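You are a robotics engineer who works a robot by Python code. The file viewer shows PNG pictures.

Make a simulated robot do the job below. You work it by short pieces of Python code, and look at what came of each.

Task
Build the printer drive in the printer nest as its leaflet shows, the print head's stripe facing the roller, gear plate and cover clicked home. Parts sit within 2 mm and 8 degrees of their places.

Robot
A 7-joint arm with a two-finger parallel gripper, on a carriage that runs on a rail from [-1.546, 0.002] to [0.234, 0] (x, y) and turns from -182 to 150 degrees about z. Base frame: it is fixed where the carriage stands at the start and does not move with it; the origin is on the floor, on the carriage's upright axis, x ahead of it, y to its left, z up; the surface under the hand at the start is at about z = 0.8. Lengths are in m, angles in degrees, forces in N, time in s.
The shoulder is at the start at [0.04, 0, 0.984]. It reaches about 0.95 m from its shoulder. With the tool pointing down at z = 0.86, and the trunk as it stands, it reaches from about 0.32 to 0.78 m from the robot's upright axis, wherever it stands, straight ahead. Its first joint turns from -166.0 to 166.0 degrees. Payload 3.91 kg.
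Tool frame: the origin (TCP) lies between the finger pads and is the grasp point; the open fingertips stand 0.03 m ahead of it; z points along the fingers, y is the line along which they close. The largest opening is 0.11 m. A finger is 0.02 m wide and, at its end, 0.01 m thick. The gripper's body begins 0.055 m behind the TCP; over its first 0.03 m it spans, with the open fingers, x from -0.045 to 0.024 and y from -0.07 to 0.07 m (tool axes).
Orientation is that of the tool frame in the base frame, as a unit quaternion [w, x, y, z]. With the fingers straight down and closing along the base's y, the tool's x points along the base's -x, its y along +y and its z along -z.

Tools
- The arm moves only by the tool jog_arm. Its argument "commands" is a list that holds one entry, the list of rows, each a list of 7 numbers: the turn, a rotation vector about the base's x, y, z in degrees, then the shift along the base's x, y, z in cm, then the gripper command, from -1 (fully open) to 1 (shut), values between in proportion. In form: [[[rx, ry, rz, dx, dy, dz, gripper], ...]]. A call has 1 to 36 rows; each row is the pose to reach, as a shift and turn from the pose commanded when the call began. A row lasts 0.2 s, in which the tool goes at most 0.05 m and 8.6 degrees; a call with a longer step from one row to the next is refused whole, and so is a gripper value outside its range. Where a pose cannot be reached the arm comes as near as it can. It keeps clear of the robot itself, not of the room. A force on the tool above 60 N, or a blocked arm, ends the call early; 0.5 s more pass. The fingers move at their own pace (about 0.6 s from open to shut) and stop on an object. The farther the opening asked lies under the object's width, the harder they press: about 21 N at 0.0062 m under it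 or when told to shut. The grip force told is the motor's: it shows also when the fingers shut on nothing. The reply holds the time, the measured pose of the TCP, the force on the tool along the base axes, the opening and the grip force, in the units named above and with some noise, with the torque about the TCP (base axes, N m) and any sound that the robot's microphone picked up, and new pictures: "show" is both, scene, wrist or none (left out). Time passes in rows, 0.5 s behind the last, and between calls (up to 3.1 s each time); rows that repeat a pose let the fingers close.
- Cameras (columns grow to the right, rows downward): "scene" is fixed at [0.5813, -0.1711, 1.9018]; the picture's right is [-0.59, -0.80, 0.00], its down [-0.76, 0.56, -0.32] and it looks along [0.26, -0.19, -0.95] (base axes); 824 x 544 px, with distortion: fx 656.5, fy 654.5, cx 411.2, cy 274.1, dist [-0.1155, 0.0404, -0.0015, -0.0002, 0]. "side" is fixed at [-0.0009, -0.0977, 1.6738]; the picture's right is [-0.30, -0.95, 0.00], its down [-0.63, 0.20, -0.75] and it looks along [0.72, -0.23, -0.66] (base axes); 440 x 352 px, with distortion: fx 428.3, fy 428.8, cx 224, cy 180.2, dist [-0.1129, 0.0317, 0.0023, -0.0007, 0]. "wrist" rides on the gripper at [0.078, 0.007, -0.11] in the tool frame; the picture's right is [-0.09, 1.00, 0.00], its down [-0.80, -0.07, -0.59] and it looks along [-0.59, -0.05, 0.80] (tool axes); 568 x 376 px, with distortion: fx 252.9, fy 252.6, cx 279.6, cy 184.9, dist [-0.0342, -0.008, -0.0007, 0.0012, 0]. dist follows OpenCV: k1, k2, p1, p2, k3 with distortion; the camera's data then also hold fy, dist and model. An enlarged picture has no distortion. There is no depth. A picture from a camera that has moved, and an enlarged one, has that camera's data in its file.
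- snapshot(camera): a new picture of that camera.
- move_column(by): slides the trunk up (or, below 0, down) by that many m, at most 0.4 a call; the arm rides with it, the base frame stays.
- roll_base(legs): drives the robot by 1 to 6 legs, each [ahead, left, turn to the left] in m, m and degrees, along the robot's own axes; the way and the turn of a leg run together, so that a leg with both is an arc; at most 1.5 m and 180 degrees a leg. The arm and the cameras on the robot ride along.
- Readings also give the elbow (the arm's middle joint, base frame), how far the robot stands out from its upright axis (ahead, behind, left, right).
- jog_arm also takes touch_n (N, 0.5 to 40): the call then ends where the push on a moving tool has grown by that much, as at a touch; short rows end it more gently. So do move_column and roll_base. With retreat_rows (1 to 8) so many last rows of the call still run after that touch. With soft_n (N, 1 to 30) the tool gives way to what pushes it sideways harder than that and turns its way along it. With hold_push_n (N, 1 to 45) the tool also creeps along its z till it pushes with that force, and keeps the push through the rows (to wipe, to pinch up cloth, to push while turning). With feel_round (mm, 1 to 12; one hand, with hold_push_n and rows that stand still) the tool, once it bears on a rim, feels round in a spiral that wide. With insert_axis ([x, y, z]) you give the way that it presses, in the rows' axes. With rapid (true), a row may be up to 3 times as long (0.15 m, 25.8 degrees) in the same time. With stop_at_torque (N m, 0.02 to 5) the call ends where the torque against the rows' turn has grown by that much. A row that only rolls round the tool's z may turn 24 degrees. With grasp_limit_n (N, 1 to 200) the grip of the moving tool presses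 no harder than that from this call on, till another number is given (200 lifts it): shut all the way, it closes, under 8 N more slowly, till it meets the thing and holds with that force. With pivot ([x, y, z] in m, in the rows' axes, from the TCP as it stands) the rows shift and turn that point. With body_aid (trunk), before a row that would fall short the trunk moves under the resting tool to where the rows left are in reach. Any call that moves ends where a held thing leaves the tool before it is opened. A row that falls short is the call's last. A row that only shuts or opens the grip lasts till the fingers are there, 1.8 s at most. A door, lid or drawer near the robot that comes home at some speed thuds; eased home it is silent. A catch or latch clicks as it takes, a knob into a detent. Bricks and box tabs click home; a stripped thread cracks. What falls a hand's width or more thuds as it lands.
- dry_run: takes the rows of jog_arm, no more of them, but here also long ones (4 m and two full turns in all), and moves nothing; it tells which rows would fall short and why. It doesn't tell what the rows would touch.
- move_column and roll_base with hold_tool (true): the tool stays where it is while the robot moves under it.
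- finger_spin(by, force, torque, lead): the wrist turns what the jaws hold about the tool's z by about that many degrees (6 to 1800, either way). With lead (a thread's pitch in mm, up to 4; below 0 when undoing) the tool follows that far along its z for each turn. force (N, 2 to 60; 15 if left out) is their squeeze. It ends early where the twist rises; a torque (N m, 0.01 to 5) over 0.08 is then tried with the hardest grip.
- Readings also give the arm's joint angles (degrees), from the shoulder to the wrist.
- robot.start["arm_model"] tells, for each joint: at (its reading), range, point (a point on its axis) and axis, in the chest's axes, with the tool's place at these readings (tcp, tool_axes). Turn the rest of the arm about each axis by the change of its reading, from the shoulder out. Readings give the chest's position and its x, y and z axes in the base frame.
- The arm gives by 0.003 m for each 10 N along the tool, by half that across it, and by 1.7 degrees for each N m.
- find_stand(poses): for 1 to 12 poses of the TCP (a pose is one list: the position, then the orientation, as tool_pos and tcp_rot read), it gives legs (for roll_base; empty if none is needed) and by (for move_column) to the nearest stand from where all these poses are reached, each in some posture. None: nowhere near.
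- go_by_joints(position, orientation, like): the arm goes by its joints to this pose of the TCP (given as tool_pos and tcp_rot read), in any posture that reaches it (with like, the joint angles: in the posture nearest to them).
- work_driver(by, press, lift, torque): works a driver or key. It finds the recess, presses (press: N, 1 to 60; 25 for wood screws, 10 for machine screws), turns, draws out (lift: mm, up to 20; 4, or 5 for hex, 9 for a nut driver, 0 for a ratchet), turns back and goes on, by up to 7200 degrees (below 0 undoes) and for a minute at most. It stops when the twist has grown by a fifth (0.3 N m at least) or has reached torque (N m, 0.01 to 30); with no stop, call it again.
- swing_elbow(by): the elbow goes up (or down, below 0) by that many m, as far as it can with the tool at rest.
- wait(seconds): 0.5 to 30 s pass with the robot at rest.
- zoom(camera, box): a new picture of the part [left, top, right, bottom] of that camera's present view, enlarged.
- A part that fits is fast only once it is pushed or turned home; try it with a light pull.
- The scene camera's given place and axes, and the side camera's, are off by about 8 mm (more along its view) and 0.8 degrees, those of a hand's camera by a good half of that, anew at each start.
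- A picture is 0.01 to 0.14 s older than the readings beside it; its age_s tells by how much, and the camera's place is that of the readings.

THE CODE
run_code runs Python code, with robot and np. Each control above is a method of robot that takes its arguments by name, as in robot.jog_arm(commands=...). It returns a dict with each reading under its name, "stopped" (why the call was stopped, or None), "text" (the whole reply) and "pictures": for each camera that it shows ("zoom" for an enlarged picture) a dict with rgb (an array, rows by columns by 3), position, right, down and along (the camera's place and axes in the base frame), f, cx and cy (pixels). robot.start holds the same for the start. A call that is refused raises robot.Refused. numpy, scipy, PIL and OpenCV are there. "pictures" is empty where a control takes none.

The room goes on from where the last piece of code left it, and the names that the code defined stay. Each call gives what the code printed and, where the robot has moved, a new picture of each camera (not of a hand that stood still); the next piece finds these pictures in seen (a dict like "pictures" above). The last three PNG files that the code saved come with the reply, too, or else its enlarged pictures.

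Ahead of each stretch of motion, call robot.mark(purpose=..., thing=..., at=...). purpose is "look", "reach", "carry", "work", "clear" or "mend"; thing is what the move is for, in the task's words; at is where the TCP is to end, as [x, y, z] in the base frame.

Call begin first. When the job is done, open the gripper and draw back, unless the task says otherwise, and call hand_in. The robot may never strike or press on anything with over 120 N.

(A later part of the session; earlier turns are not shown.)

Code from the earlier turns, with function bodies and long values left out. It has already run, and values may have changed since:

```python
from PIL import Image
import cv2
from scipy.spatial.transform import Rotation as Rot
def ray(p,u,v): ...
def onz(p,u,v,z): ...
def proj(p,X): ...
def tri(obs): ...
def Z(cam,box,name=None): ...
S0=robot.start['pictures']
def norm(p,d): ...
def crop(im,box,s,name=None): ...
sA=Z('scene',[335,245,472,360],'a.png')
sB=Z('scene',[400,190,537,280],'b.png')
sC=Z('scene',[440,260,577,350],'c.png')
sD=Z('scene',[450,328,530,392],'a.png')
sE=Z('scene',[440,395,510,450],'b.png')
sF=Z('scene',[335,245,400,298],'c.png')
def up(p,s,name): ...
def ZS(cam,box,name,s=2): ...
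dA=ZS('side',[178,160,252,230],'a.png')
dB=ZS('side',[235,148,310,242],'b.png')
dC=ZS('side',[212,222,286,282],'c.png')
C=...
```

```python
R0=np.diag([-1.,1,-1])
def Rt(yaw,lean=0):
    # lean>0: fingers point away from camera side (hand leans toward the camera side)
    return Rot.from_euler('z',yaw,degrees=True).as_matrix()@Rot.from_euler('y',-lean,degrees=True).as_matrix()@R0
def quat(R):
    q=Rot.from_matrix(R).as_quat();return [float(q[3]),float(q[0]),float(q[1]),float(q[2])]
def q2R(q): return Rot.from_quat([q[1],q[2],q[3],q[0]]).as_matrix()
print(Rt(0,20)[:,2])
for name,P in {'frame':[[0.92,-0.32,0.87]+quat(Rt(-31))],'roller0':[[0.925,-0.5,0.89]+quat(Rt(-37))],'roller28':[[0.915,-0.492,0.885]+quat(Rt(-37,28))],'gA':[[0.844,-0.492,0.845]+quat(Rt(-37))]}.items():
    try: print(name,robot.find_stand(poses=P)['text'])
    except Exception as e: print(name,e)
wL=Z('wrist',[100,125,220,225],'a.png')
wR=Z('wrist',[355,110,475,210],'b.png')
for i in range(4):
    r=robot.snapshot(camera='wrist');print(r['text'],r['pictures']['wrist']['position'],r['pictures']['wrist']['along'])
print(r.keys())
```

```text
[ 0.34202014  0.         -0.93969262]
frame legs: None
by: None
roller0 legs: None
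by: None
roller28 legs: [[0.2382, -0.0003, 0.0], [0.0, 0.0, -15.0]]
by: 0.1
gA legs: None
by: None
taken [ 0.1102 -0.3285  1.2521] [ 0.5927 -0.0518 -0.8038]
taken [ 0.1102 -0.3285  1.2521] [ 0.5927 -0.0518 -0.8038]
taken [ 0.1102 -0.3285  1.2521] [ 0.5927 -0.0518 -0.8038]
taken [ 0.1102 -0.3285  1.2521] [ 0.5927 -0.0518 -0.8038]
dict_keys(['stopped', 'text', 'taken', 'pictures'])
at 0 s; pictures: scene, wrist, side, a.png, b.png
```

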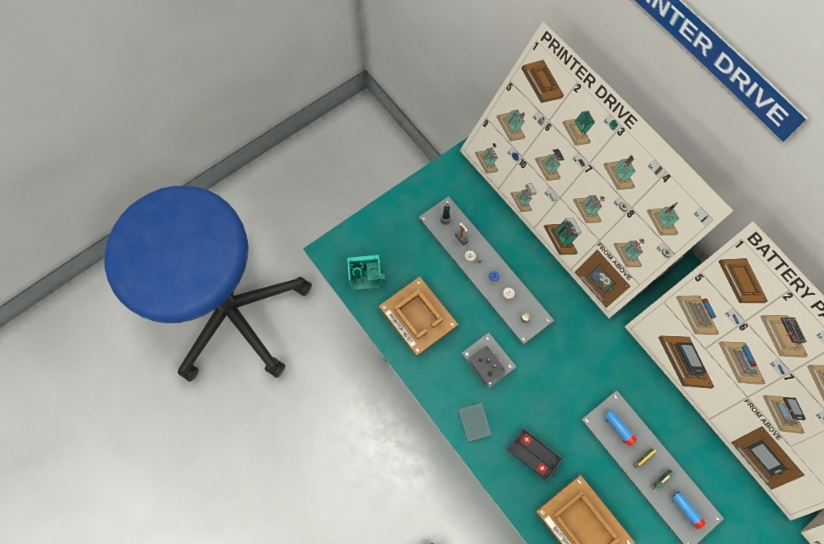

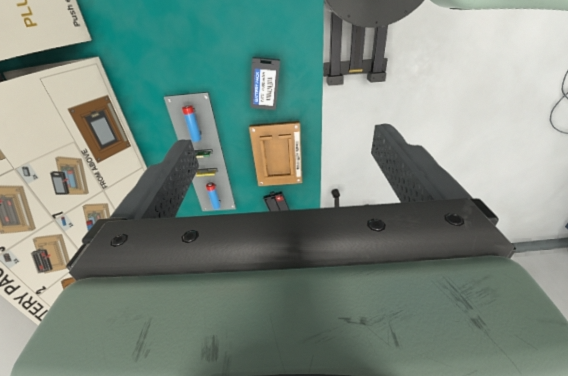

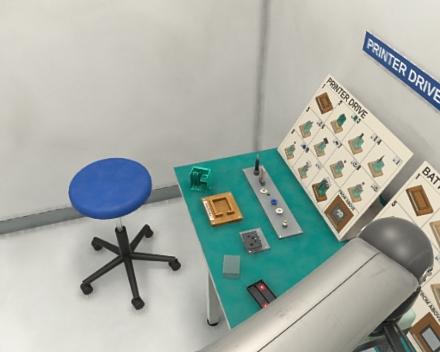

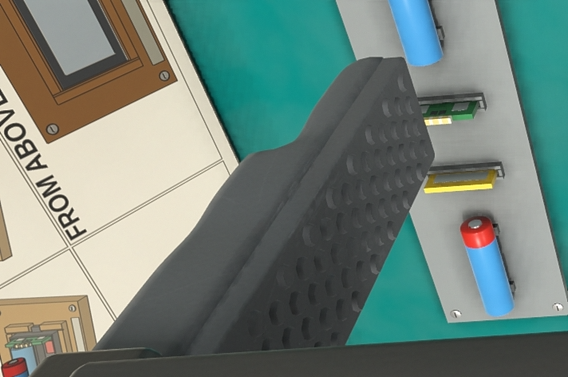

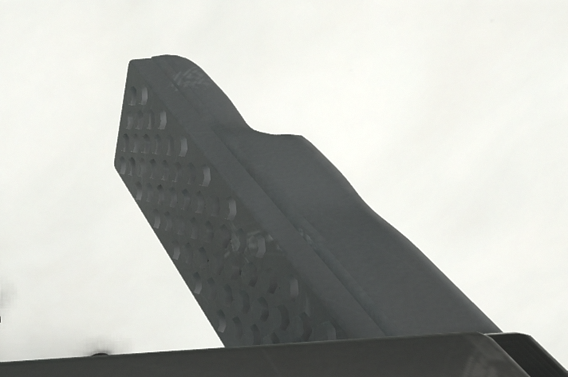

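```python
AM=robot.start['arm_model']
def fk(q):
    T=np.eye(4);pts=[]
    for i in range(7):
        p=np.array(AM['point'][i]);a=np.array(AM['axis'][i]);a=a/np.linalg.norm(a)
        pts.append(T[:3,:3]@p+T[:3,3])
        R=Rot.from_rotvec(a*np.radians(q[i]-AM['at'][i])).as_matrix()
        E=np.eye(4);E[:3,:3]=R;E[:3,3]=p-R@p
        T=T@E
    return T[:3,:3]@np.array(AM['tcp'])+T[:3,3],T[:3,:3]@np.array(AM['tool_axes']).T,pts
for e in (2,5,10,15,20,25,30,40,50):
    q=list(AM['at']);q[3]=e
    _,_,pts=fk(q);print(e,np.linalg.norm(pts[5]-pts[1]).round(4))
Pc=np.array([0.1906,-0.3369,1.1422]);Rc=R0.copy()
def row(P,R,g,P0=None,R_0=None):
    P0=Pc if P0 is None else P0;R_0=Rc if R_0 is None else R_0
    return [float(x) for x in list(np.degrees(Rot.from_matrix(R@R_0.T).as_rotvec()))+list((np.array(P)-P0)*100)+[g]]
for d in (0.68,0.70,0.71,0.72,0.73,0.735,0.74,0.75):
    P=[0.04+d*np.cos(.5),-d*np.sin(.5),0.80]
    print(d,robot.dry_run(commands=[[row(P,Rt(-31),-1)]])['text'])
```

```text
2 0.7412
5 0.7426
10 0.7438
15 0.7435
20 0.7419
25 0.7388
30 0.7344
40 0.7213
50 0.7027
0.68 every row is in reach
0.7 every row is in reach
0.71 every row is in reach
0.72 every row is in reach
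0.73 every row is in reach
0.735 every row is in reach
0.74 every row is in reach
0.75 would fall short: row 1 (row 1: the arm is stretched; short by 0.007 m and 0.0 degrees; no clear posture reaches the last pose from here; it does with the tool turned by [7.0, -29.0, 0.0] degrees about the base axes; with body_aid the robot looks for a place from which the rows are in reach)
at 0 s; pictures: scene, wrist, side
```

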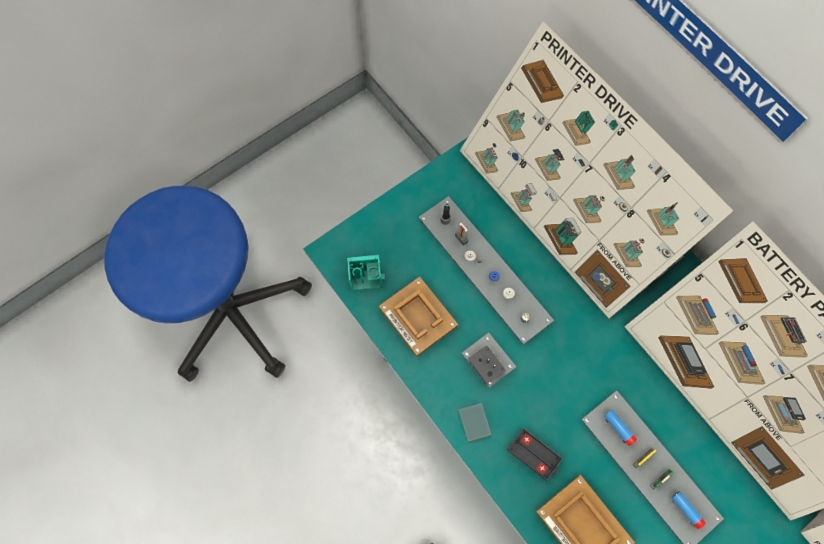

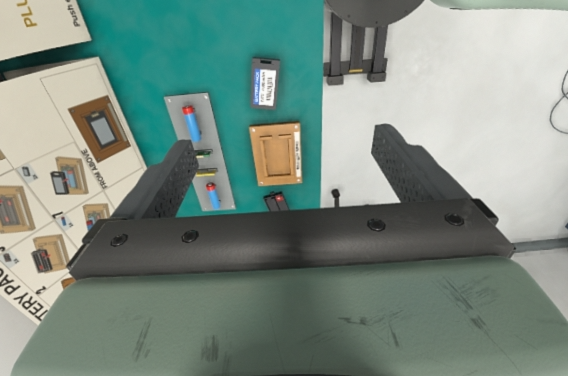

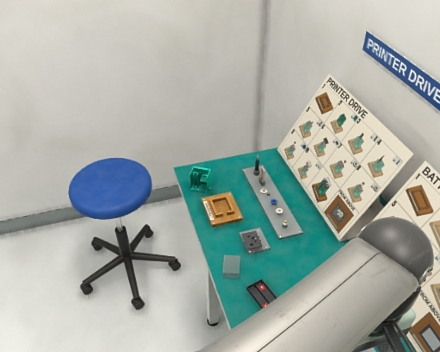

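```python
robot.mark(purpose='reach',thing='printer frame',at=[0.92,-0.32,0.875])
r=robot.roll_base(legs=[[0.236,0,0],[0,0,-25]]);print(r['text'])
r=robot.move_column(by=0.09,hold_tool=True);print(r['text'])
```

```text
time: 3.2
tool_pos: [0.2708, -0.3851, 1.1416]
tcp_rot: [-0.001, 0.213, 0.977, 0.0]
wrist_force: [-0.1, -0.2, -0.2]
torque: [0.02, -0.01, 0.03]
width: 0.1103
gripper_force: 0.1
joint angles: [60.9, -4.7, -4.7, 103.6, -0.4, 81.1, -65.5]
elbow: [0.2711, -0.0226, 1.3653]
trunk travel left (down, up): [-0.429, 0.161]
robot x, y, heading: [0.2387, 0.0012, -24.8]
stands out: [0.242, 1.863, 0.236, 0.936]
chest position: [0.2383, -0.0008, 0.984]
chest axes: [[0.909, -0.4168, 0.0], [0.4168, 0.909, -0.0001], [0.0, 0.0001, 1.0]]
time: 5.2
tool_pos: [0.2704, -0.3858, 1.1416]
tcp_rot: [-0.001, 0.214, 0.977, 0.0]
wrist_force: [-0.3, -0.5, -0.1]
torque: [-0.01, -0.05, 0.06]
width: 0.1103
gripper_force: 0.1
joint angles: [61.1, -2.2, -4.8, 115.6, -0.2, 66.7, -65.7]
elbow: [0.2712, -0.041, 1.4527]
trunk travel left (down, up): [-0.519, 0.071]
robot x, y, heading: [0.2387, 0.0012, -24.9]
stands out: [0.242, 1.863, 0.235, 0.936]
chest position: [0.2387, -0.0004, 1.0735]
chest axes: [[0.9088, -0.4172, 0.0], [0.4172, 0.9088, 0.0], [0.0, 0.0, 1.0]]
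at 5 s; pictures: scene, wrist, side
```

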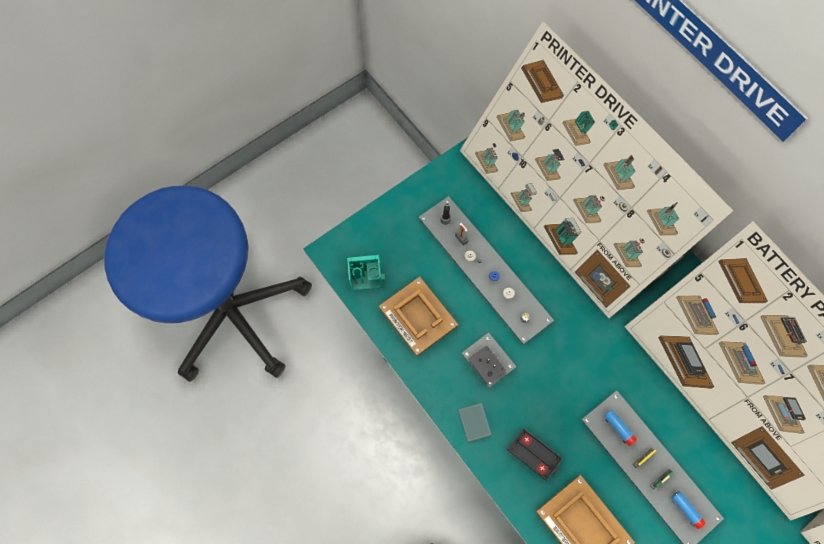

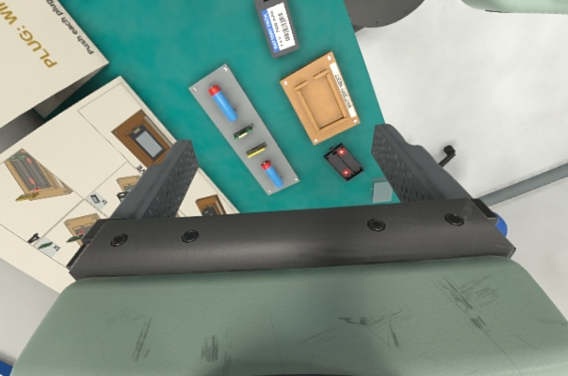

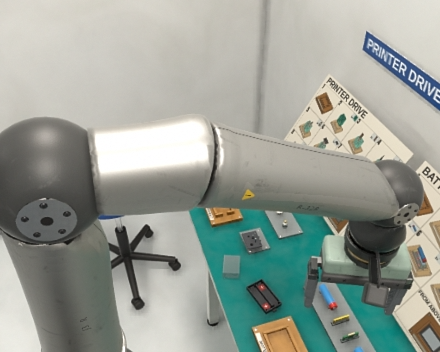

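```python
import time
from scipy.spatial.transform import Slerp
last=r
Pc=np.array([0.2706,-0.3855,1.1416]);Rc=Rt(-24.7)
print(np.degrees(Rot.from_matrix(q2R(r['tcp_rot'])@Rc.T).as_rotvec()))
Gc=-1.0
def gw(w): return float(np.clip(1-2*w/0.11,-1,1))
def ypr(R):
    return Rot.from_matrix(R@R0.T).as_euler('ZYX',degrees=True)*[1,-1,1]
def show(r):
    t=[l for l in r['text'].split('\n') if not l.startswith(('elbow','trunk','robot x','stands','chest axes','tcp_rot'))]
    print(' | '.join(t));print('   ypr',ypr(q2R(r['tcp_rot'])).round(2),'cmd',Pc.round(4),'err mm',((np.array(r['tool_pos'])-Pc)*1000).round(1),'stopped',r['stopped'])
def plan(wps,v=0.18,w=35,smooth=2):
    # wps: list of (P,R,g); eased, blended path
    Ps=[Pc]+[np.array(x[0],float) for x in wps];Rs=[Rc]+[x[1] for x in wps];Gs=[Gc]+[x[2] for x in wps]
    ts=[0]
    for i in range(len(wps)):
        vi=wps[i][3] if len(wps[i])>3 else v
        ts.append(ts[-1]+max(np.linalg.norm(Ps[i+1]-Ps[i])/vi,np.degrees(Rot.from_matrix(Rs[i+1]@Rs[i].T).magnitude())/w,0.1))
    sl=Slerp(ts,Rot.from_matrix(np.array(Rs)));Ps=np.array(Ps)
    win=0.2*smooth
    n=int(np.ceil((ts[-1]+win)/0.2-1e-6));rows=[]
    for k in range(1,n+1):
        t=k*(ts[-1]+win)/n
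        tt=np.clip(np.linspace(t-win,t,9),0,ts[-1])
        if k==n: tt[:]=ts[-1]
        P=np.array([np.interp(tt,ts,Ps[:,j]).mean() for j in range(3)])
        rows.append(row(P,sl(tt).mean().as_matrix(),float(np.clip(np.interp(tt,ts,Gs).mean(),-1,1))))
    return rows
LOG=[]
def run(rows,**kw):
    global Pc,Rc,Gc,last
    r=robot.jog_arm(commands=[rows],**kw);last=r
    e=rows[-1];Gc=e[6]
    Rc=Rot.from_rotvec(np.radians(e[:3])).as_matrix()@Rc;Pc=Pc+np.array(e[3:6])/100
    show(r);LOG.append((Pc.copy(),Rc.copy(),{k:v for k,v in r.items() if k!='pictures'}))
    if r['stopped'] or 'hold_push_n' in kw or 'soft_n' in kw:
        Pc=np.array(r['tool_pos'])
        if Rot.from_matrix(q2R(r['tcp_rot'])@Rc.T).magnitude()>0.02: Rc=q2R(r['tcp_rot'])
    return r
def go(wps,v=0.18,w=35,smooth=2,extra=0,**kw):
    rows=plan(wps,v,w,smooth);rows+=[rows[-1]]*extra
    assert len(rows)<=36,len(rows)
    d=robot.dry_run(commands=[rows])['text']
    if 'every row is in reach' not in d: raise Exception(d)
    return run(rows,**kw)
CAMP=None
def mosaic(s=4,y1=235):
    base=robot.snapshot(camera='wrist')['pictures']['wrist']
    f=252.9*s;cx=300*s;cy=200*s;W=610*s;H=int((y1+15)*s)
    out=np.zeros((H,W,3),np.uint8);bw=568/s;bh=376/s
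    for x in np.linspace(0,568-bw,s+1):
        for y in np.linspace(0,y1-bh,int(np.ceil(y1/bh*1.1))):
            p=Z('wrist',[x,y,x+bw,y+bh]);k=f/p['f']
            M=np.array([[k,0,cx-k*p['cx']],[0,k,cy-k*p['cy']]])
            im=cv2.warpAffine(p['rgb'],M,(W,H),flags=cv2.INTER_CUBIC)
            m=cv2.erode(cv2.warpAffine(np.full(p['rgb'].shape[:2],255,np.uint8),M,(W,H)),np.ones((5,5)))==255
            out[m]=im[m]
    return dict(rgb=out,f=f,cx=cx,cy=cy,position=base['position'],right=base['right'],down=base['down'],along=base['along'],
                P=np.array(last['tool_pos']),R=q2R(last['tcp_rot']),Pc=Pc.copy(),Rc=Rc.copy(),width=last['width'],cam='wrist')
V={}
def sv(im,name): Image.fromarray(im).save(name)
go([([0.73,-0.36,0.975],Rt(-31),gw(0.085))])
t=time.time();V['w1']=mosaic();print(time.time()-t);sv(V['w1']['rgb'],'a.png')
```

```text
[ 0.02450519  0.11192161 -0.00965383]
time: 8.8 | tool_pos: [0.7292, -0.3597, 0.9765] | wrist_force: [0.7, -0.1, 0.1] | torque: [-0.05, 0.01, -0.01] | width: 0.085 | gripper_force: 0.1 | joint angles: [20.8, 36.7, 12.3, 89.1, -9.1, 55.4, 0.7] | joints allow a turn about the tool's z of: [220.0, -210.0] | chest position: [0.2386, -0.0004, 1.0739]
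   ypr [-3.107e+01 -1.100e-01 -3.000e-02] cmd [ 0.73  -0.36   0.975] err mm [-0.8  0.3  1.5] stopped None
4.927827835083008
at 9 s; pictures: scene, wrist, side
```

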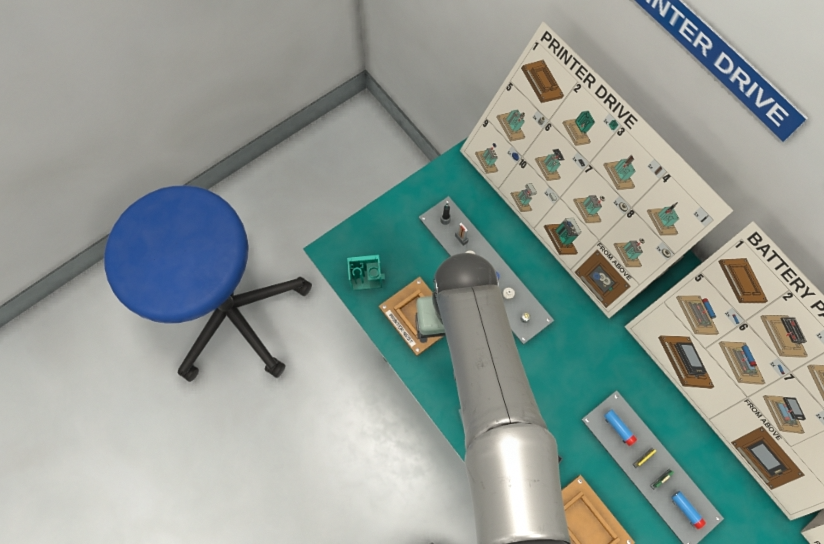

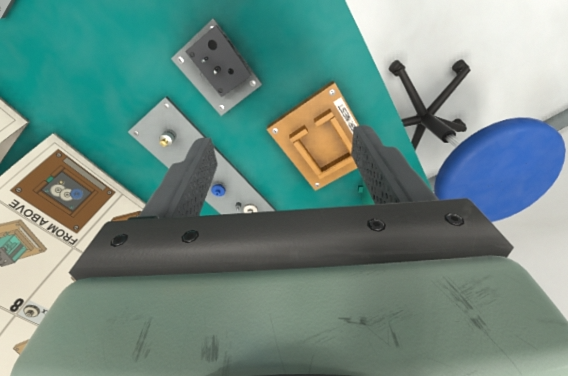

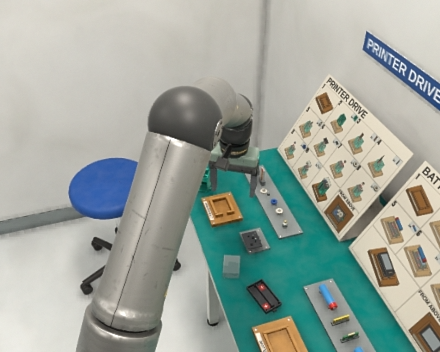

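```python
b=robot.snapshot(camera='wrist')['pictures']['wrist']
print(b['position'],V['w1']['position'],seen['wrist']['position'],b['age_s'])
import os;print(os.getcwd(),os.listdir('.'),os.path.getsize('a.png'))
for p,P,R in ((S0['wrist'],np.array(robot.start['tool_pos']),q2R(robot.start['tcp_rot'])),(V['w1'],V['w1']['P'],V['w1']['R'])):
    print(R.T@(p['position']-P),R.T@p['right'],R.T@p['down'],R.T@p['along'])
```

```text
[ 0.665  -0.3136  1.0874] [ 0.665  -0.3136  1.0874] [ 0.665  -0.3136  1.0874] 0.027
/workdir/runs/start0 ['parts_side.png', 'now.json', '.link', 'leaf.png', '.new', 'parts.png', 'a.png', '.mark', 'c.png', '.shown', 'printed.txt', 'pics', 'b.png'] 2399969
[ 0.08038044  0.0086     -0.10986098] [-0.08920302  0.996      -0.0014216 ] [-0.8016882  -0.0726     -0.59329781] [-0.59109122 -0.0518      0.80498379]
[ 0.07899495  0.00629061 -0.11075146] [-8.65493978e-02  9.96213733e-01  8.99948757e-04] [-0.80131146 -0.06912296 -0.59410738] [-0.59188077 -0.05212526  0.80438965]
at 9 s; pictures: none, as the robot has not moved
```

View /workdir/runs/start0/a.png

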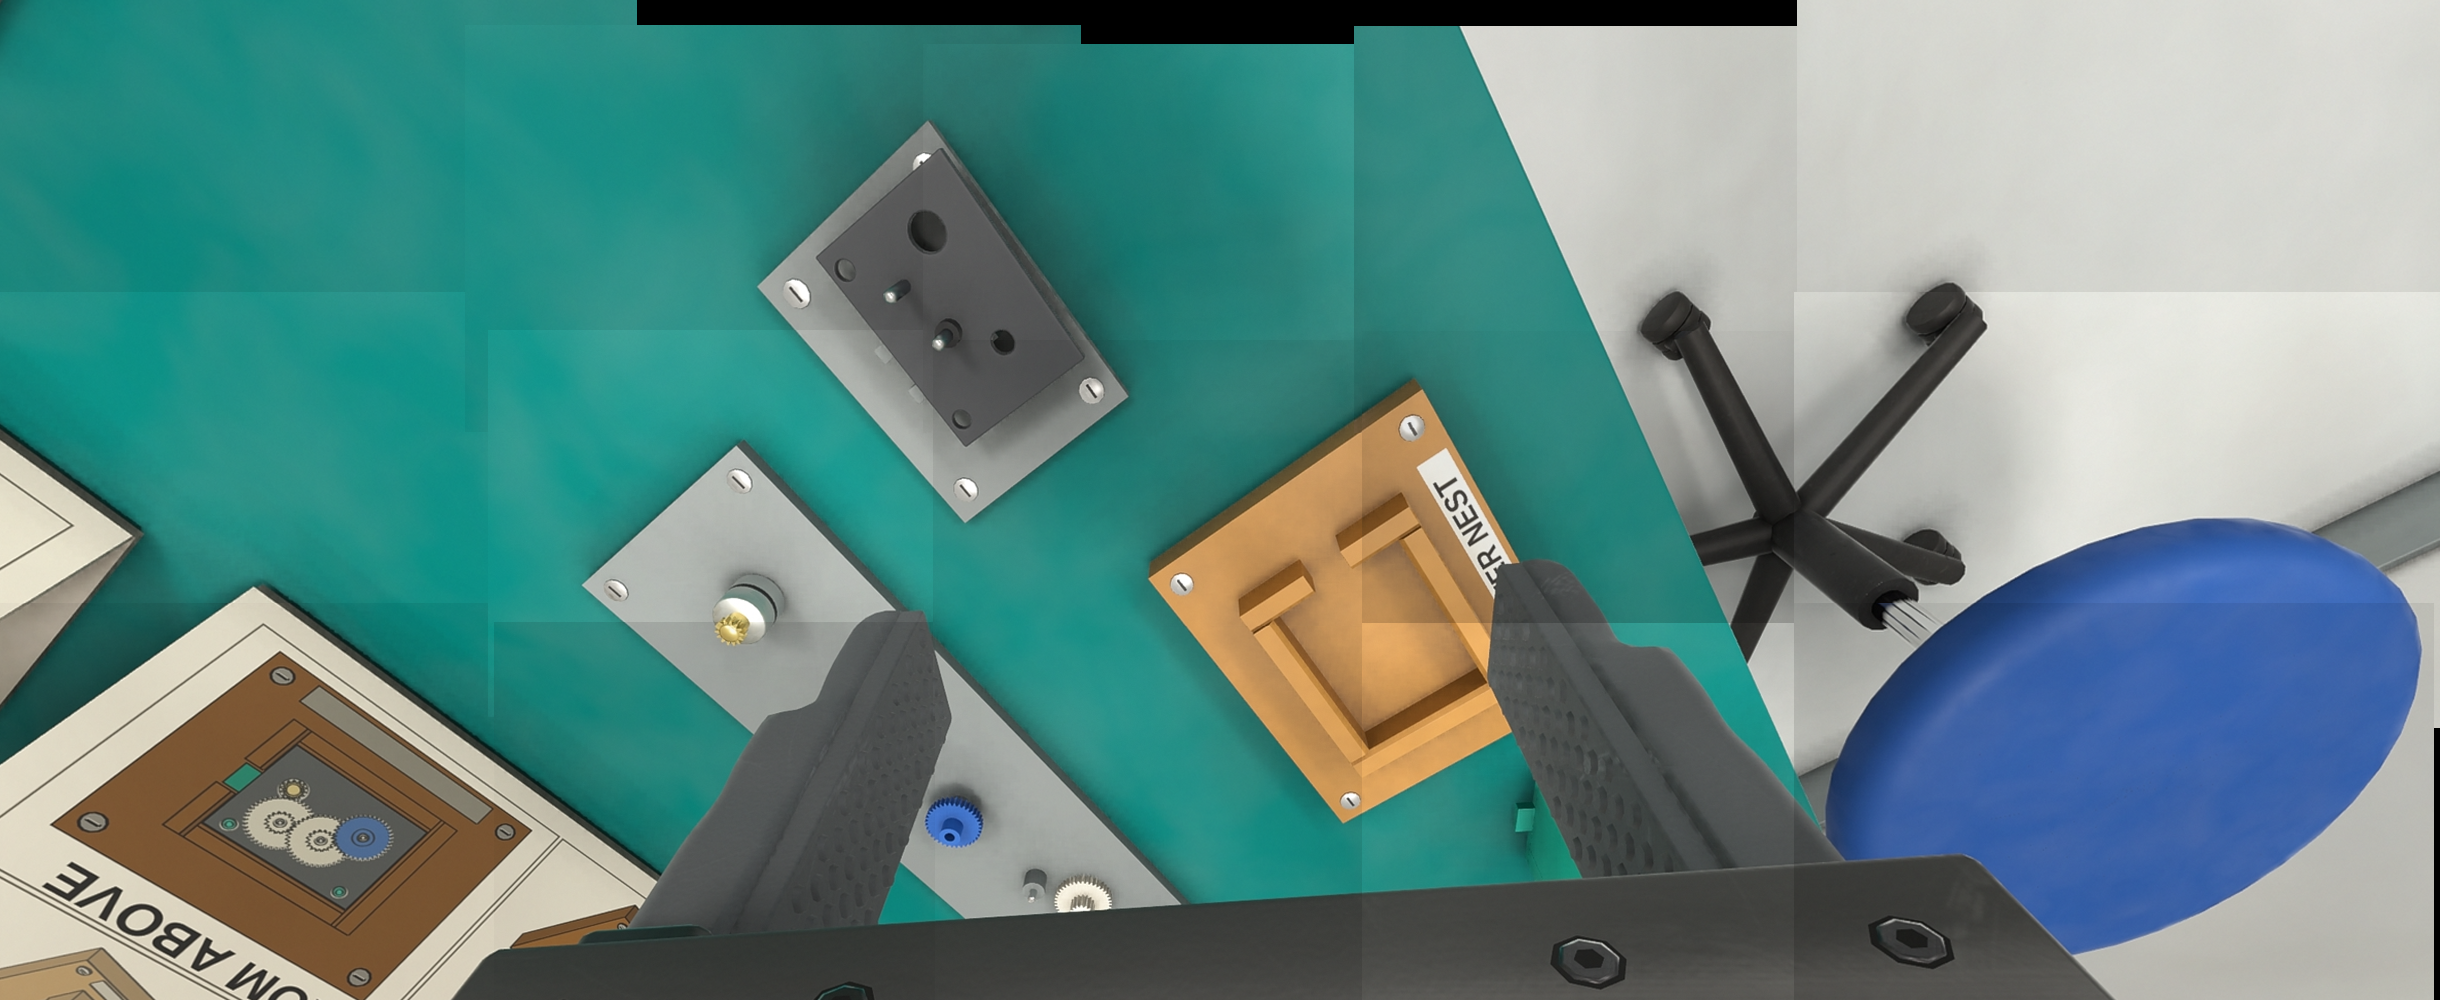

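```python
for i in range(3):
    r=robot.wait(seconds=0.5);last=r
    p=robot.snapshot(camera='wrist')['pictures']['wrist'];R=q2R(r['tcp_rot']);P=np.array(r['tool_pos'])
    print(r['time'],P,r['tcp_rot'],p['position'],p['along'],(R.T@(p['position']-P)).round(4),r['joint angles'])
V['w1b']=mosaic()
a=cv2.cvtColor(V['w1']['rgb'][100:520,750:1450],cv2.COLOR_RGB2GRAY).astype('f');b=cv2.cvtColor(V['w1b']['rgb'][100:520,750:1450],cv2.COLOR_RGB2GRAY).astype('f')
print(cv2.phaseCorrelate(a,b))
```

```text
9.3 [ 0.7297 -0.3601  0.9753] [-0.001, 0.268, 0.964, 0.0] [ 0.6643 -0.3143  1.0869] [ 0.4787 -0.3496 -0.8053] [ 0.0799  0.0054 -0.1114] [20.9, 36.7, 12.3, 89.1, -9.0, 55.3, 0.6]
9.8 [ 0.7297 -0.3601  0.9753] [-0.001, 0.268, 0.964, 0.0] [ 0.6642 -0.3142  1.0869] [ 0.4787 -0.3495 -0.8054] [ 0.08    0.0054 -0.1114] [20.9, 36.7, 12.3, 89.1, -9.0, 55.3, 0.6]
10.3 [ 0.7297 -0.3601  0.9753] [-0.001, 0.268, 0.964, 0.0] [ 0.6642 -0.3142  1.0869] [ 0.4787 -0.3495 -0.8054] [ 0.08    0.0054 -0.1114] [20.9, 36.7, 12.3, 89.1, -9.0, 55.3, 0.6]
((2.9593559451079727, -0.5567494571738223), 0.7308600524816002)
at 10 s; pictures: scene, wrist, side, 091_zoom.png, 092_zoom.png, 093_zoom.png
```

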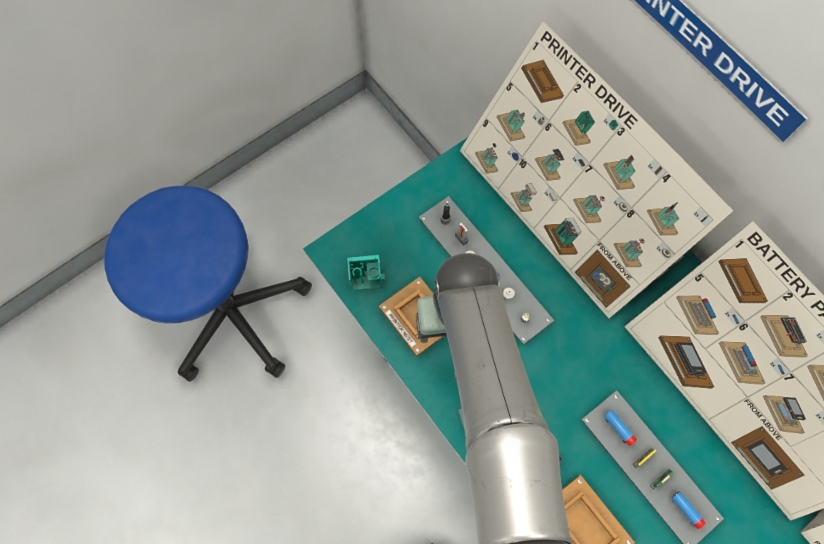

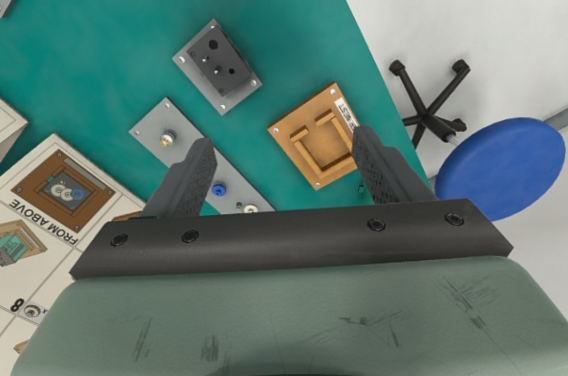

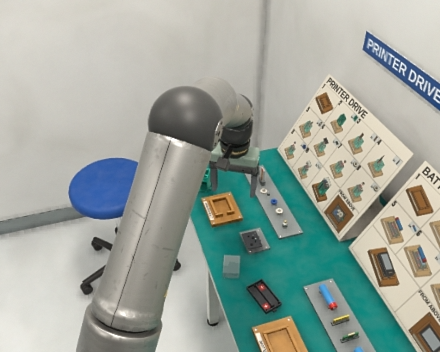

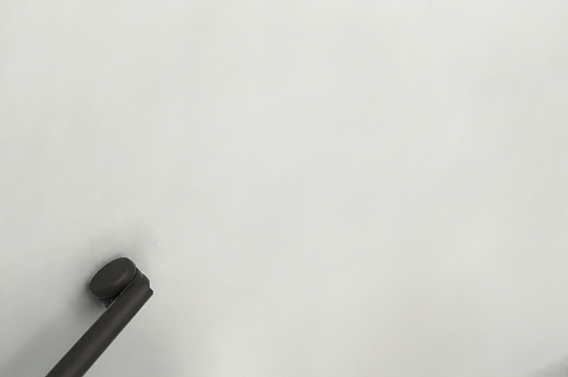

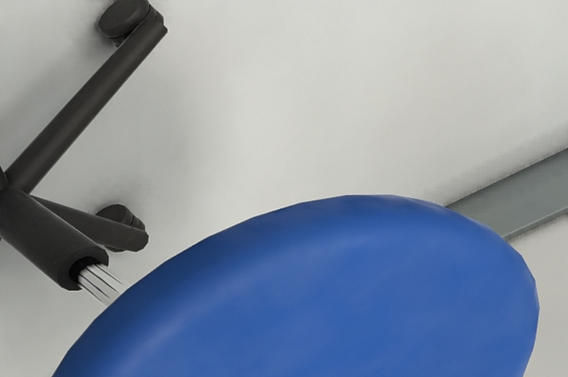

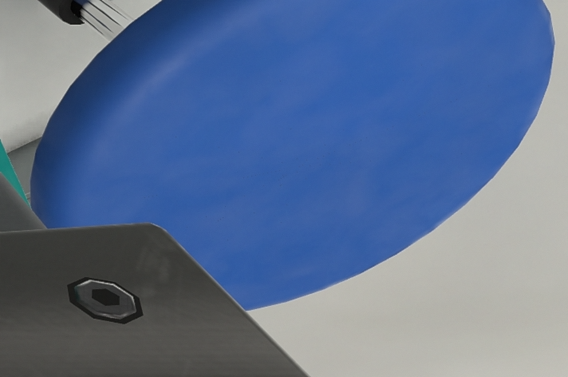

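```python
from scipy.optimize import least_squares
from scipy.sparse import lil_matrix
for n,p in dict(sA=sA,sB=sB,sC=sC,sD=sD,sE=sE,sF=sF).items(): V[n]=dict(p,cam='scene')
for n,p in dict(dA=dA,dB=dB,dC=dC).items(): V[n]=dict(p,cam='side')
nm={id(p):n for n,p in dict(sA=sA,sB=sB,sC=sC,sD=sD,sE=sE,sF=sF,dA=dA,dB=dB,dC=dC).items()}
OBS={}
for k,v in C.items():
    for p,u,w in v: OBS[(nm[id(p)],k)]=(u,w)
def add(view,**kw):
    for k,v in kw.items(): OBS[(view,k)]=v
add('sD',p_fl=(219,215))
w1p=dict(n_fr=(1412,428),n_br=(1182,584),n_bl=(1350,801),r_fr=(739,481),r_br=(616,590),p_br=(796,294),p_bl=(965,489),p_fl=(1091,390),
 pl_br=(816,258),pl_bl=(966,447),pl_fl=(1085,357),pl_fr=(941,148),pl_pin1=(891,296),pl_pin2=(939,343),motor=(731,629),gBlue=(950,837),peg=(1032,898))
def track(a,b,u,v,h=24):
    g=lambda im:cv2.cvtColor(im[v-h:v+h,u-h:u+h],cv2.COLOR_RGB2GRAY).astype('f')
    d,_=cv2.phaseCorrelate(g(a),g(b),cv2.createHanningWindow((2*h,2*h),cv2.CV_32F));return (u+d[0],v+d[1])
add('w1b',**{k:track(V['w1']['rgb'],V['w1b']['rgb'],*v) for k,v in w1p.items()})
def orth(M):
    U,_,Vt=np.linalg.svd(M);return U@Vt
def axes(p): return orth(np.array([p['right'],p['down'],p['along']]).T)
FIX0={c:(np.array(S0[c]['position']),axes(S0[c])) for c in('scene','side')}
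M0=(np.array([0.078,0.007,-0.11]),orth(V['w1b']['R'].T@axes(V['w1b'])+V['w1']['R'].T@axes(V['w1'])+R0.T@axes(S0['wrist'])))
# finger pad corners: (view, sx, sy, u, v)
V['wL']=dict(wL,width=0.11);V['wR']=dict(wR,width=0.11)
FING=[('w1b',1,-1,924,611),('w1b',-1,-1,951,717),('w1b',1,1,1499,564),('w1b',-1,1,1488,680),('wL',1,-1,405,57),('wL',-1,-1,435,160),('wR',1,1,129,60),('wR',-1,1,114,166)]
rv=lambda x:Rot.from_rotvec(x).as_matrix()
def pin(p,o,A,X):
    c=(np.asarray(X)-o)@A;return np.array([c[...,0]/c[...,2]*p['f']+p['cx'],c[...,1]/c[...,2]*p['f']+p['cy']]).T
for v,sx,sy,u,w in FING: print(pin(V[v],*M0,[sx*.01,sy*V[v]['width']/2,.03]).round(1),u,w)
PT={};CAL={}
SAMEZ=[('n_fl','n_bl','n_br','n_fr'),('r_fl','r_br','r_fr','r_bl','p_bl','p_br','p_fl'),('pl_bl','pl_br','pl_fr','pl_fl'),('f_bl','f_br','f_fl','f_fr'),('c_bl','c_br','c_fl','c_fr')]
def BA(verbose=True):
    cnt={}
    for (v,k) in OBS: cnt.setdefault(k,[]).append(v)
    keys=[k for k in cnt if len(cnt[k])>1]
    for k in keys:
        if k not in PT: PT[k]=tri([(V[v],*OBS[(v,k)][:2]) for v in cnt[k]])[0]
    wv=sorted({v for v,k in OBS if V[v]['cam']=='wrist'})
    ob=[(v,k) for v,k in OBS if k in keys]
    byv={}
    for v,k in ob: byv.setdefault(v,[]).append(k)
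    idx={v:[keys.index(k) for k in ks] for v,ks in byv.items()};uv={v:np.array([OBS[(v,k)] for k in ks],float) for v,ks in byv.items()}
    n0=18+6*len(wv)
    def cams(x):
        c={}
        for i,n in enumerate(('scene','side')): c[n]=(FIX0[n][0]+x[6*i:6*i+3],rv(x[6*i+3:6*i+6])@FIX0[n][1])
        c['mount']=(M0[0]+x[12:15],rv(x[15:18])@M0[1])
        for i,v in enumerate(wv):
            P=V[v]['P']+x[18+6*i:21+6*i];R=rv(x[21+6*i:24+6*i])@V[v]['R']
            c[v]=(P+R@c['mount'][0],R@c['mount'][1]);c['T'+v]=(P,R)
        return c
    def res(x,det=False):
        c=cams(x);X=x[n0:].reshape(-1,3);out=[];D={}
        for v in byv:
            e=pin(V[v],*c[v if v in wv else V[v]['cam']],X[idx[v]])-uv[v];D[v]=e
            out.append(e.ravel()/(1.5 if V[v]['cam']=='side' else 1.0 if V[v]['cam']=='scene' else 0.8))
        e=np.array([pin(V[v],*c['mount'],[sx*.01,sy*V[v]['width']/2,.03])-[u,w] for v,sx,sy,u,w in FING]);D['fing']=e
        out.append(e.ravel()/3)
        out.append(x[:12]/np.tile([.008]*3+[.014]*3,2));out.append(x[12:18]/([.0045]*3+[.008]*3))
        out.append(x[18:n0]/np.tile([.0003]*3+[.0012]*3,len(wv)))
        for g in SAMEZ:
            z=np.array([X[keys.index(k),2] for k in g if k in keys]);out.append((z-z.mean())/0.0002)
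        return D if det else np.concatenate(out)
    x0=np.concatenate([np.zeros(n0)]+[PT[k] for k in keys])
    s=least_squares(res,x0,x_scale=1e-3,method='lm')
    s=least_squares(res,s.x,x_scale=1e-3,loss='soft_l1',f_scale=2,max_nfev=20)
    c=cams(s.x);CAL.update(c)
    sd=np.sqrt(np.diag(np.linalg.inv(s.jac.T@s.jac)))
    for i,k in enumerate(keys): PT[k]=s.x[n0+3*i:n0+3*i+3]
    for v in V:
        if 'cam' in V[v] and (v in c or V[v]['cam']!='wrist'): setcam(V[v],*c[v if v in wv else V[v]['cam']])
    D=res(s.x,True)
    print('mount',(c['mount'][0]*1000).round(2),np.degrees(s.x[15:18]).round(2),'sd',(sd[12:15]*1000).round(2),'pt sd',(sd[n0:n0+3]*1000).round(2))
    for i,v in enumerate(wv): print(v,'dP',(s.x[18+6*i:21+6*i]*1000).round(2),'dR',np.degrees(s.x[21+6*i:24+6*i]).round(2),'vs cmd',((c['T'+v][0]-V[v]['Pc'])*1000).round(2),'rms',D[v].std().round(2))
    print('fing',D['fing'].round(1).tolist())
    for v in byv:
        for k,e in zip(byv[v],D[v]):
            if np.linalg.norm(e)>2.5: print('  big',v,k,e.round(1))
    if verbose:
        for k in keys: print(k,PT[k].round(4))
def setcam(p,o,A): p.update(position=o,right=A[:,0],down=A[:,1],along=A[:,2]);return p
BA()
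sv(np.zeros((8,8,3),np.uint8),'a.png')
```

```text
[917.7 635.6] 924 611
[948.3 744.1] 951 717
[1476.7  590.6] 1499 564
[1467.4  705.4] 1488 680
[399.7  80.2] 405 57
[432.8 178.9] 435 160
[109.4  83.6] 129 60
[ 95.2 189.6] 114 166
mount [  72.66    2.89 -109.28] [-0.5   0.26 -0.31] sd [0.68 0.77 0.6 ] pt sd [1.6  0.89 2.11]
w1b dP [-0.01 -0.   -0.  ] dR [0.01 0.   0.01] vs cmd [-0.31 -0.1   0.3 ] rms 0.52
fing [[0.0, -2.2], [3.2, 5.4], [-1.3, -1.4], [-1.9, 2.2], [-1.8, -1.3], [1.2, -0.8], [1.2, -2.2], [-0.3, 2.2]]
  big dA f_fr [-3.6  0.2]
  big dB motor [-0.2  3.1]
n_fl [ 0.8619 -0.3181  0.8115]
n_bl [ 0.8616 -0.3936  0.8115]
n_br [ 0.7663 -0.3929  0.8115]
n_fr [ 0.7666 -0.3178  0.8115]
r_fl [ 0.956  -0.4777  0.8037]
r_br [ 0.6718 -0.5322  0.8037]
r_fr [ 0.672  -0.4766  0.8037]
p_bl [ 0.7105 -0.4275  0.8036]
p_br [ 0.6493 -0.4273  0.8036]
f_pinL [ 0.9502 -0.3158  0.8627]
f_pinR [ 0.9284 -0.3513  0.8623]
f_bl [ 0.9569 -0.313   0.8603]
f_br [ 0.9288 -0.3585  0.8602]
f_fl [ 0.923  -0.2922  0.8603]
f_fr [ 0.895  -0.338   0.8602]
f_frb [ 0.8951 -0.338   0.7994]
roll_top [ 0.9281 -0.5055  0.8807]
head_a [ 0.8896 -0.5064  0.8619]
head_b [ 0.8716 -0.5065  0.8617]
gA [ 0.8455 -0.4963  0.8152]
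peg [ 0.8291 -0.5051  0.8159]
gBlue [ 0.7888 -0.504   0.8234]
gB [ 0.7492 -0.5042  0.8226]
motor [ 0.6983 -0.4994  0.8272]
pl_bl [ 0.7006 -0.4156  0.8143]
pl_br [ 0.6476 -0.4134  0.8142]
pl_fr [ 0.6492 -0.3741  0.8143]
pl_fl [ 0.7022 -0.376   0.8143]
pl_pin1 [ 0.6641 -0.4003  0.8297]
pl_pin2 [ 0.6779 -0.3986  0.8296]
c_bl [ 0.6297 -0.3455  0.8203]
c_br [ 0.5805 -0.326   0.8202]
c_fr [ 0.5948 -0.2891  0.8202]
c_fl [ 0.6443 -0.3087  0.8203]
p_fl [ 0.7108 -0.382   0.8037]
at 10 s; pictures: a.png
```

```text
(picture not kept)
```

```python
def look(name,s=4,box=None,k=1,fn='a.png'):
    V[name]=mosaic(s);p=V[name]
    setcam(p,p['P']+p['R']@CAL['mount'][0],p['R']@CAL['mount'][1])
    if box is None: box=(400,0,2000,1000)
    crop(p['rgb'],box,k,fn);return p
robot.mark(purpose='reach',thing='printer frame',at=[0.926,-0.3254,0.868])
go([([0.92,-0.3265,0.918],Rt(-31.7),gw(0.08)),([0.9259,-0.3254,0.908],Rt(-31.7),gw(0.08),0.03)])
look('w2');
```

```text
time: 12.6 | tool_pos: [0.9252, -0.3263, 0.9071] | wrist_force: [-0.1, -0.2, 1.0] | torque: [-0.04, 0.02, 0.0] | width: 0.0789 | gripper_force: 0.1 | joint angles: [4.1, 67.5, 10.4, 40.4, -10.3, 72.6, 9.9] | joints allow a turn about the tool's z of: [170.0, -190.0] | chest position: [0.2386, -0.0004, 1.0739]
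   ypr [-31.58   0.06  -0.22] cmd [ 0.9259 -0.3254  0.908 ] err mm [-0.7 -0.9 -0.9] stopped None
at 13 s; pictures: scene, wrist, side, a.png
```

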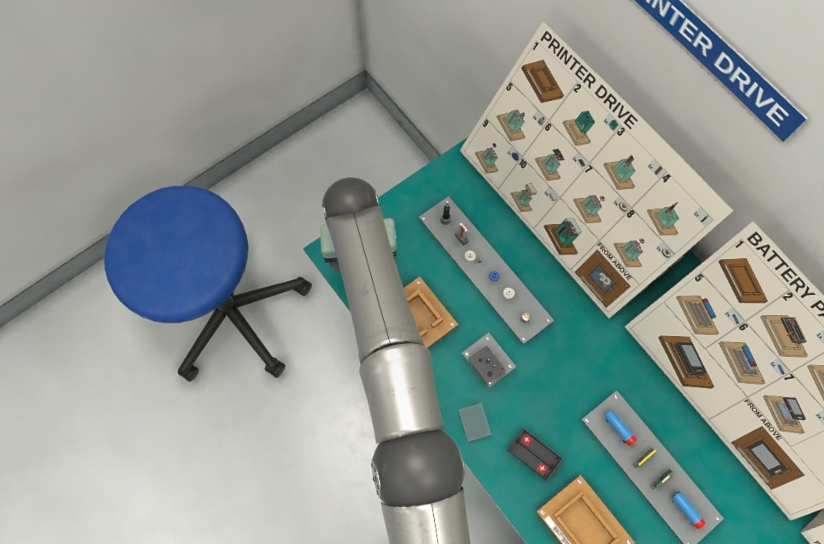

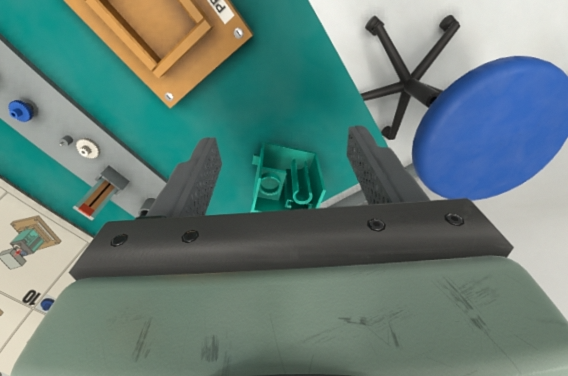

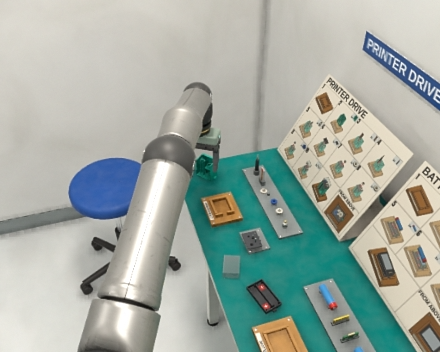

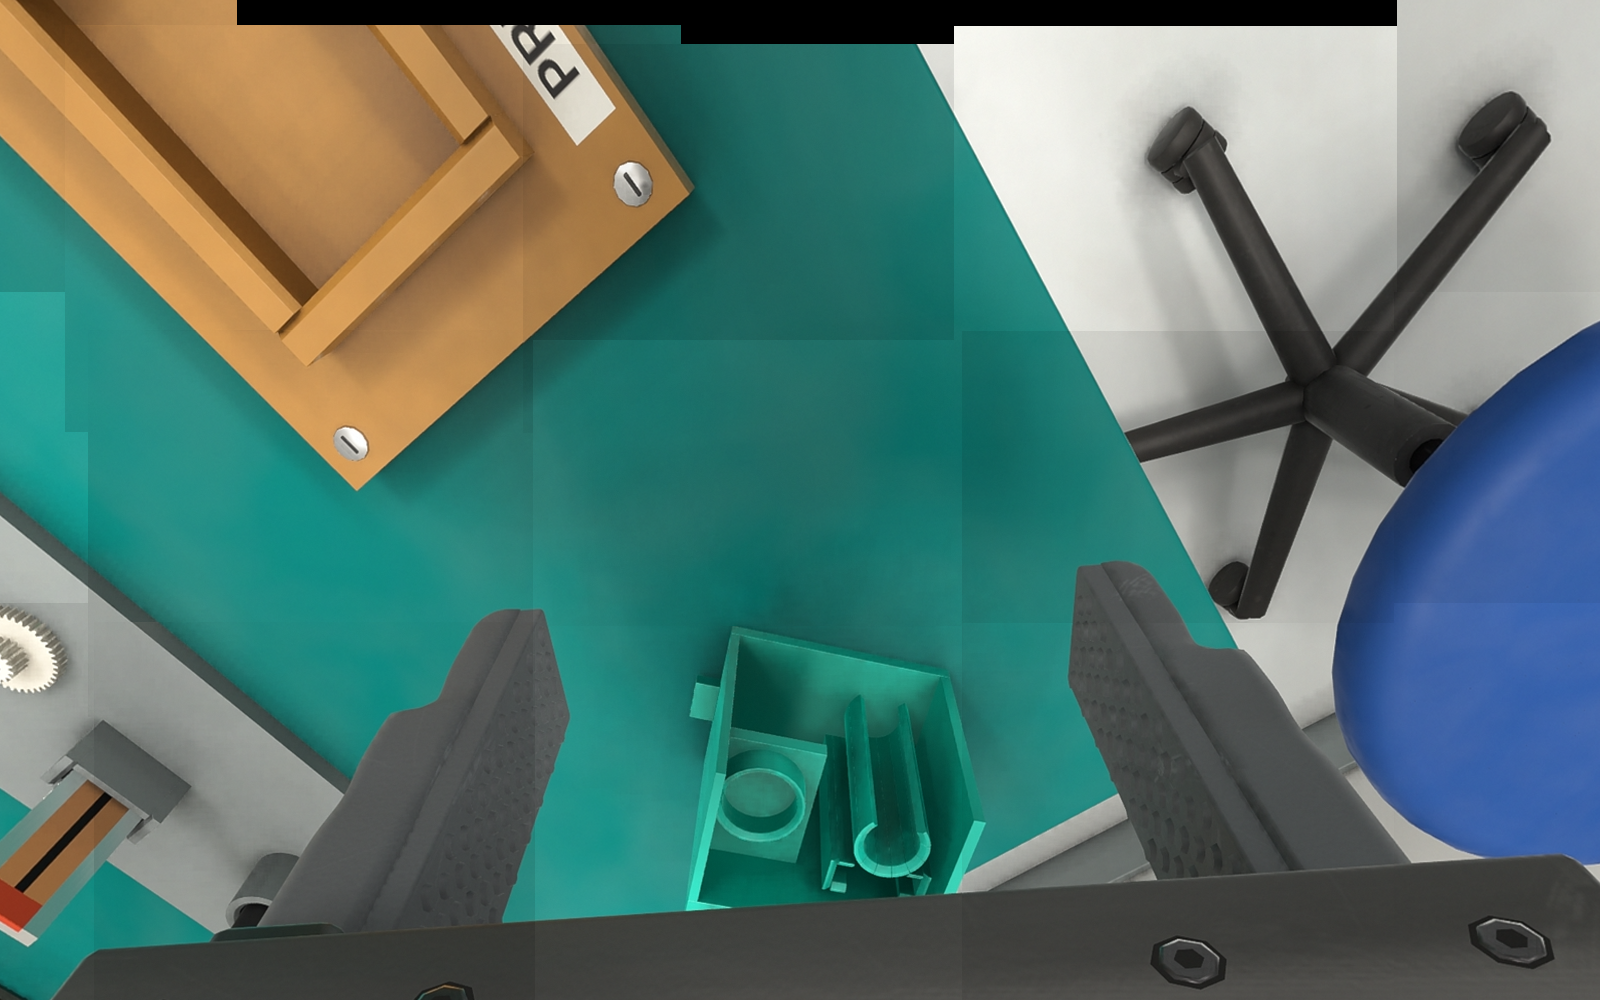

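```python
def fz(cam,box,name,fn,s=None):
    p=ZS(cam,box,fn,s or (2 if cam=='side' else 1));p['cam']=cam;setcam(p,*CAL[cam]);V[name]=p;return p
p=fz('side',[168,128,242,200],'dD','a.png')
for k in ('f_fl','f_fr','f_frb','n_fl','n_bl','gA','gBlue','head_a','head_b','peg'): print(k,proj(V['w2'],PT[k]).round(0),proj(p,PT[k]).round(0))
P=V['w2']['P'];R=V['w2']['R']
for sx in(1,-1):
  for sy in (1,-1): print(proj(p,P+R@[sx*.01,sy*.04,.03]).round(0))
crop(V['w2']['rgb'],(1060,600,1420,930),3,'b.png');crop(V['w2']['rgb'],(0,400,640,980),2,'c.png');
```

```text
f_fl [[1383.  467.]] [[288. 456.]]
f_fr [[1038.  497.]] [[462. 484.]]
f_frb [[1075.  393.]] [[466. 634.]]
n_fl [[1032.  179.]] [[432. 691.]]
n_bl [[746. 441.]] [[674. 639.]]
gA [[384. 664.]] [[1012.  594.]]
gBlue [[ 47. 496.]] [[1111.  694.]]
head_a [[420. 945.]] [[999. 381.]]
head_b [[335. 894.]] [[1022.  418.]]
peg [[286. 633.]] [[1060.  622.]]
[[256. 386.]]
[[516. 428.]]
[[276. 345.]]
[[534. 385.]]
at 13 s; pictures: a.png, b.png, c.png
```

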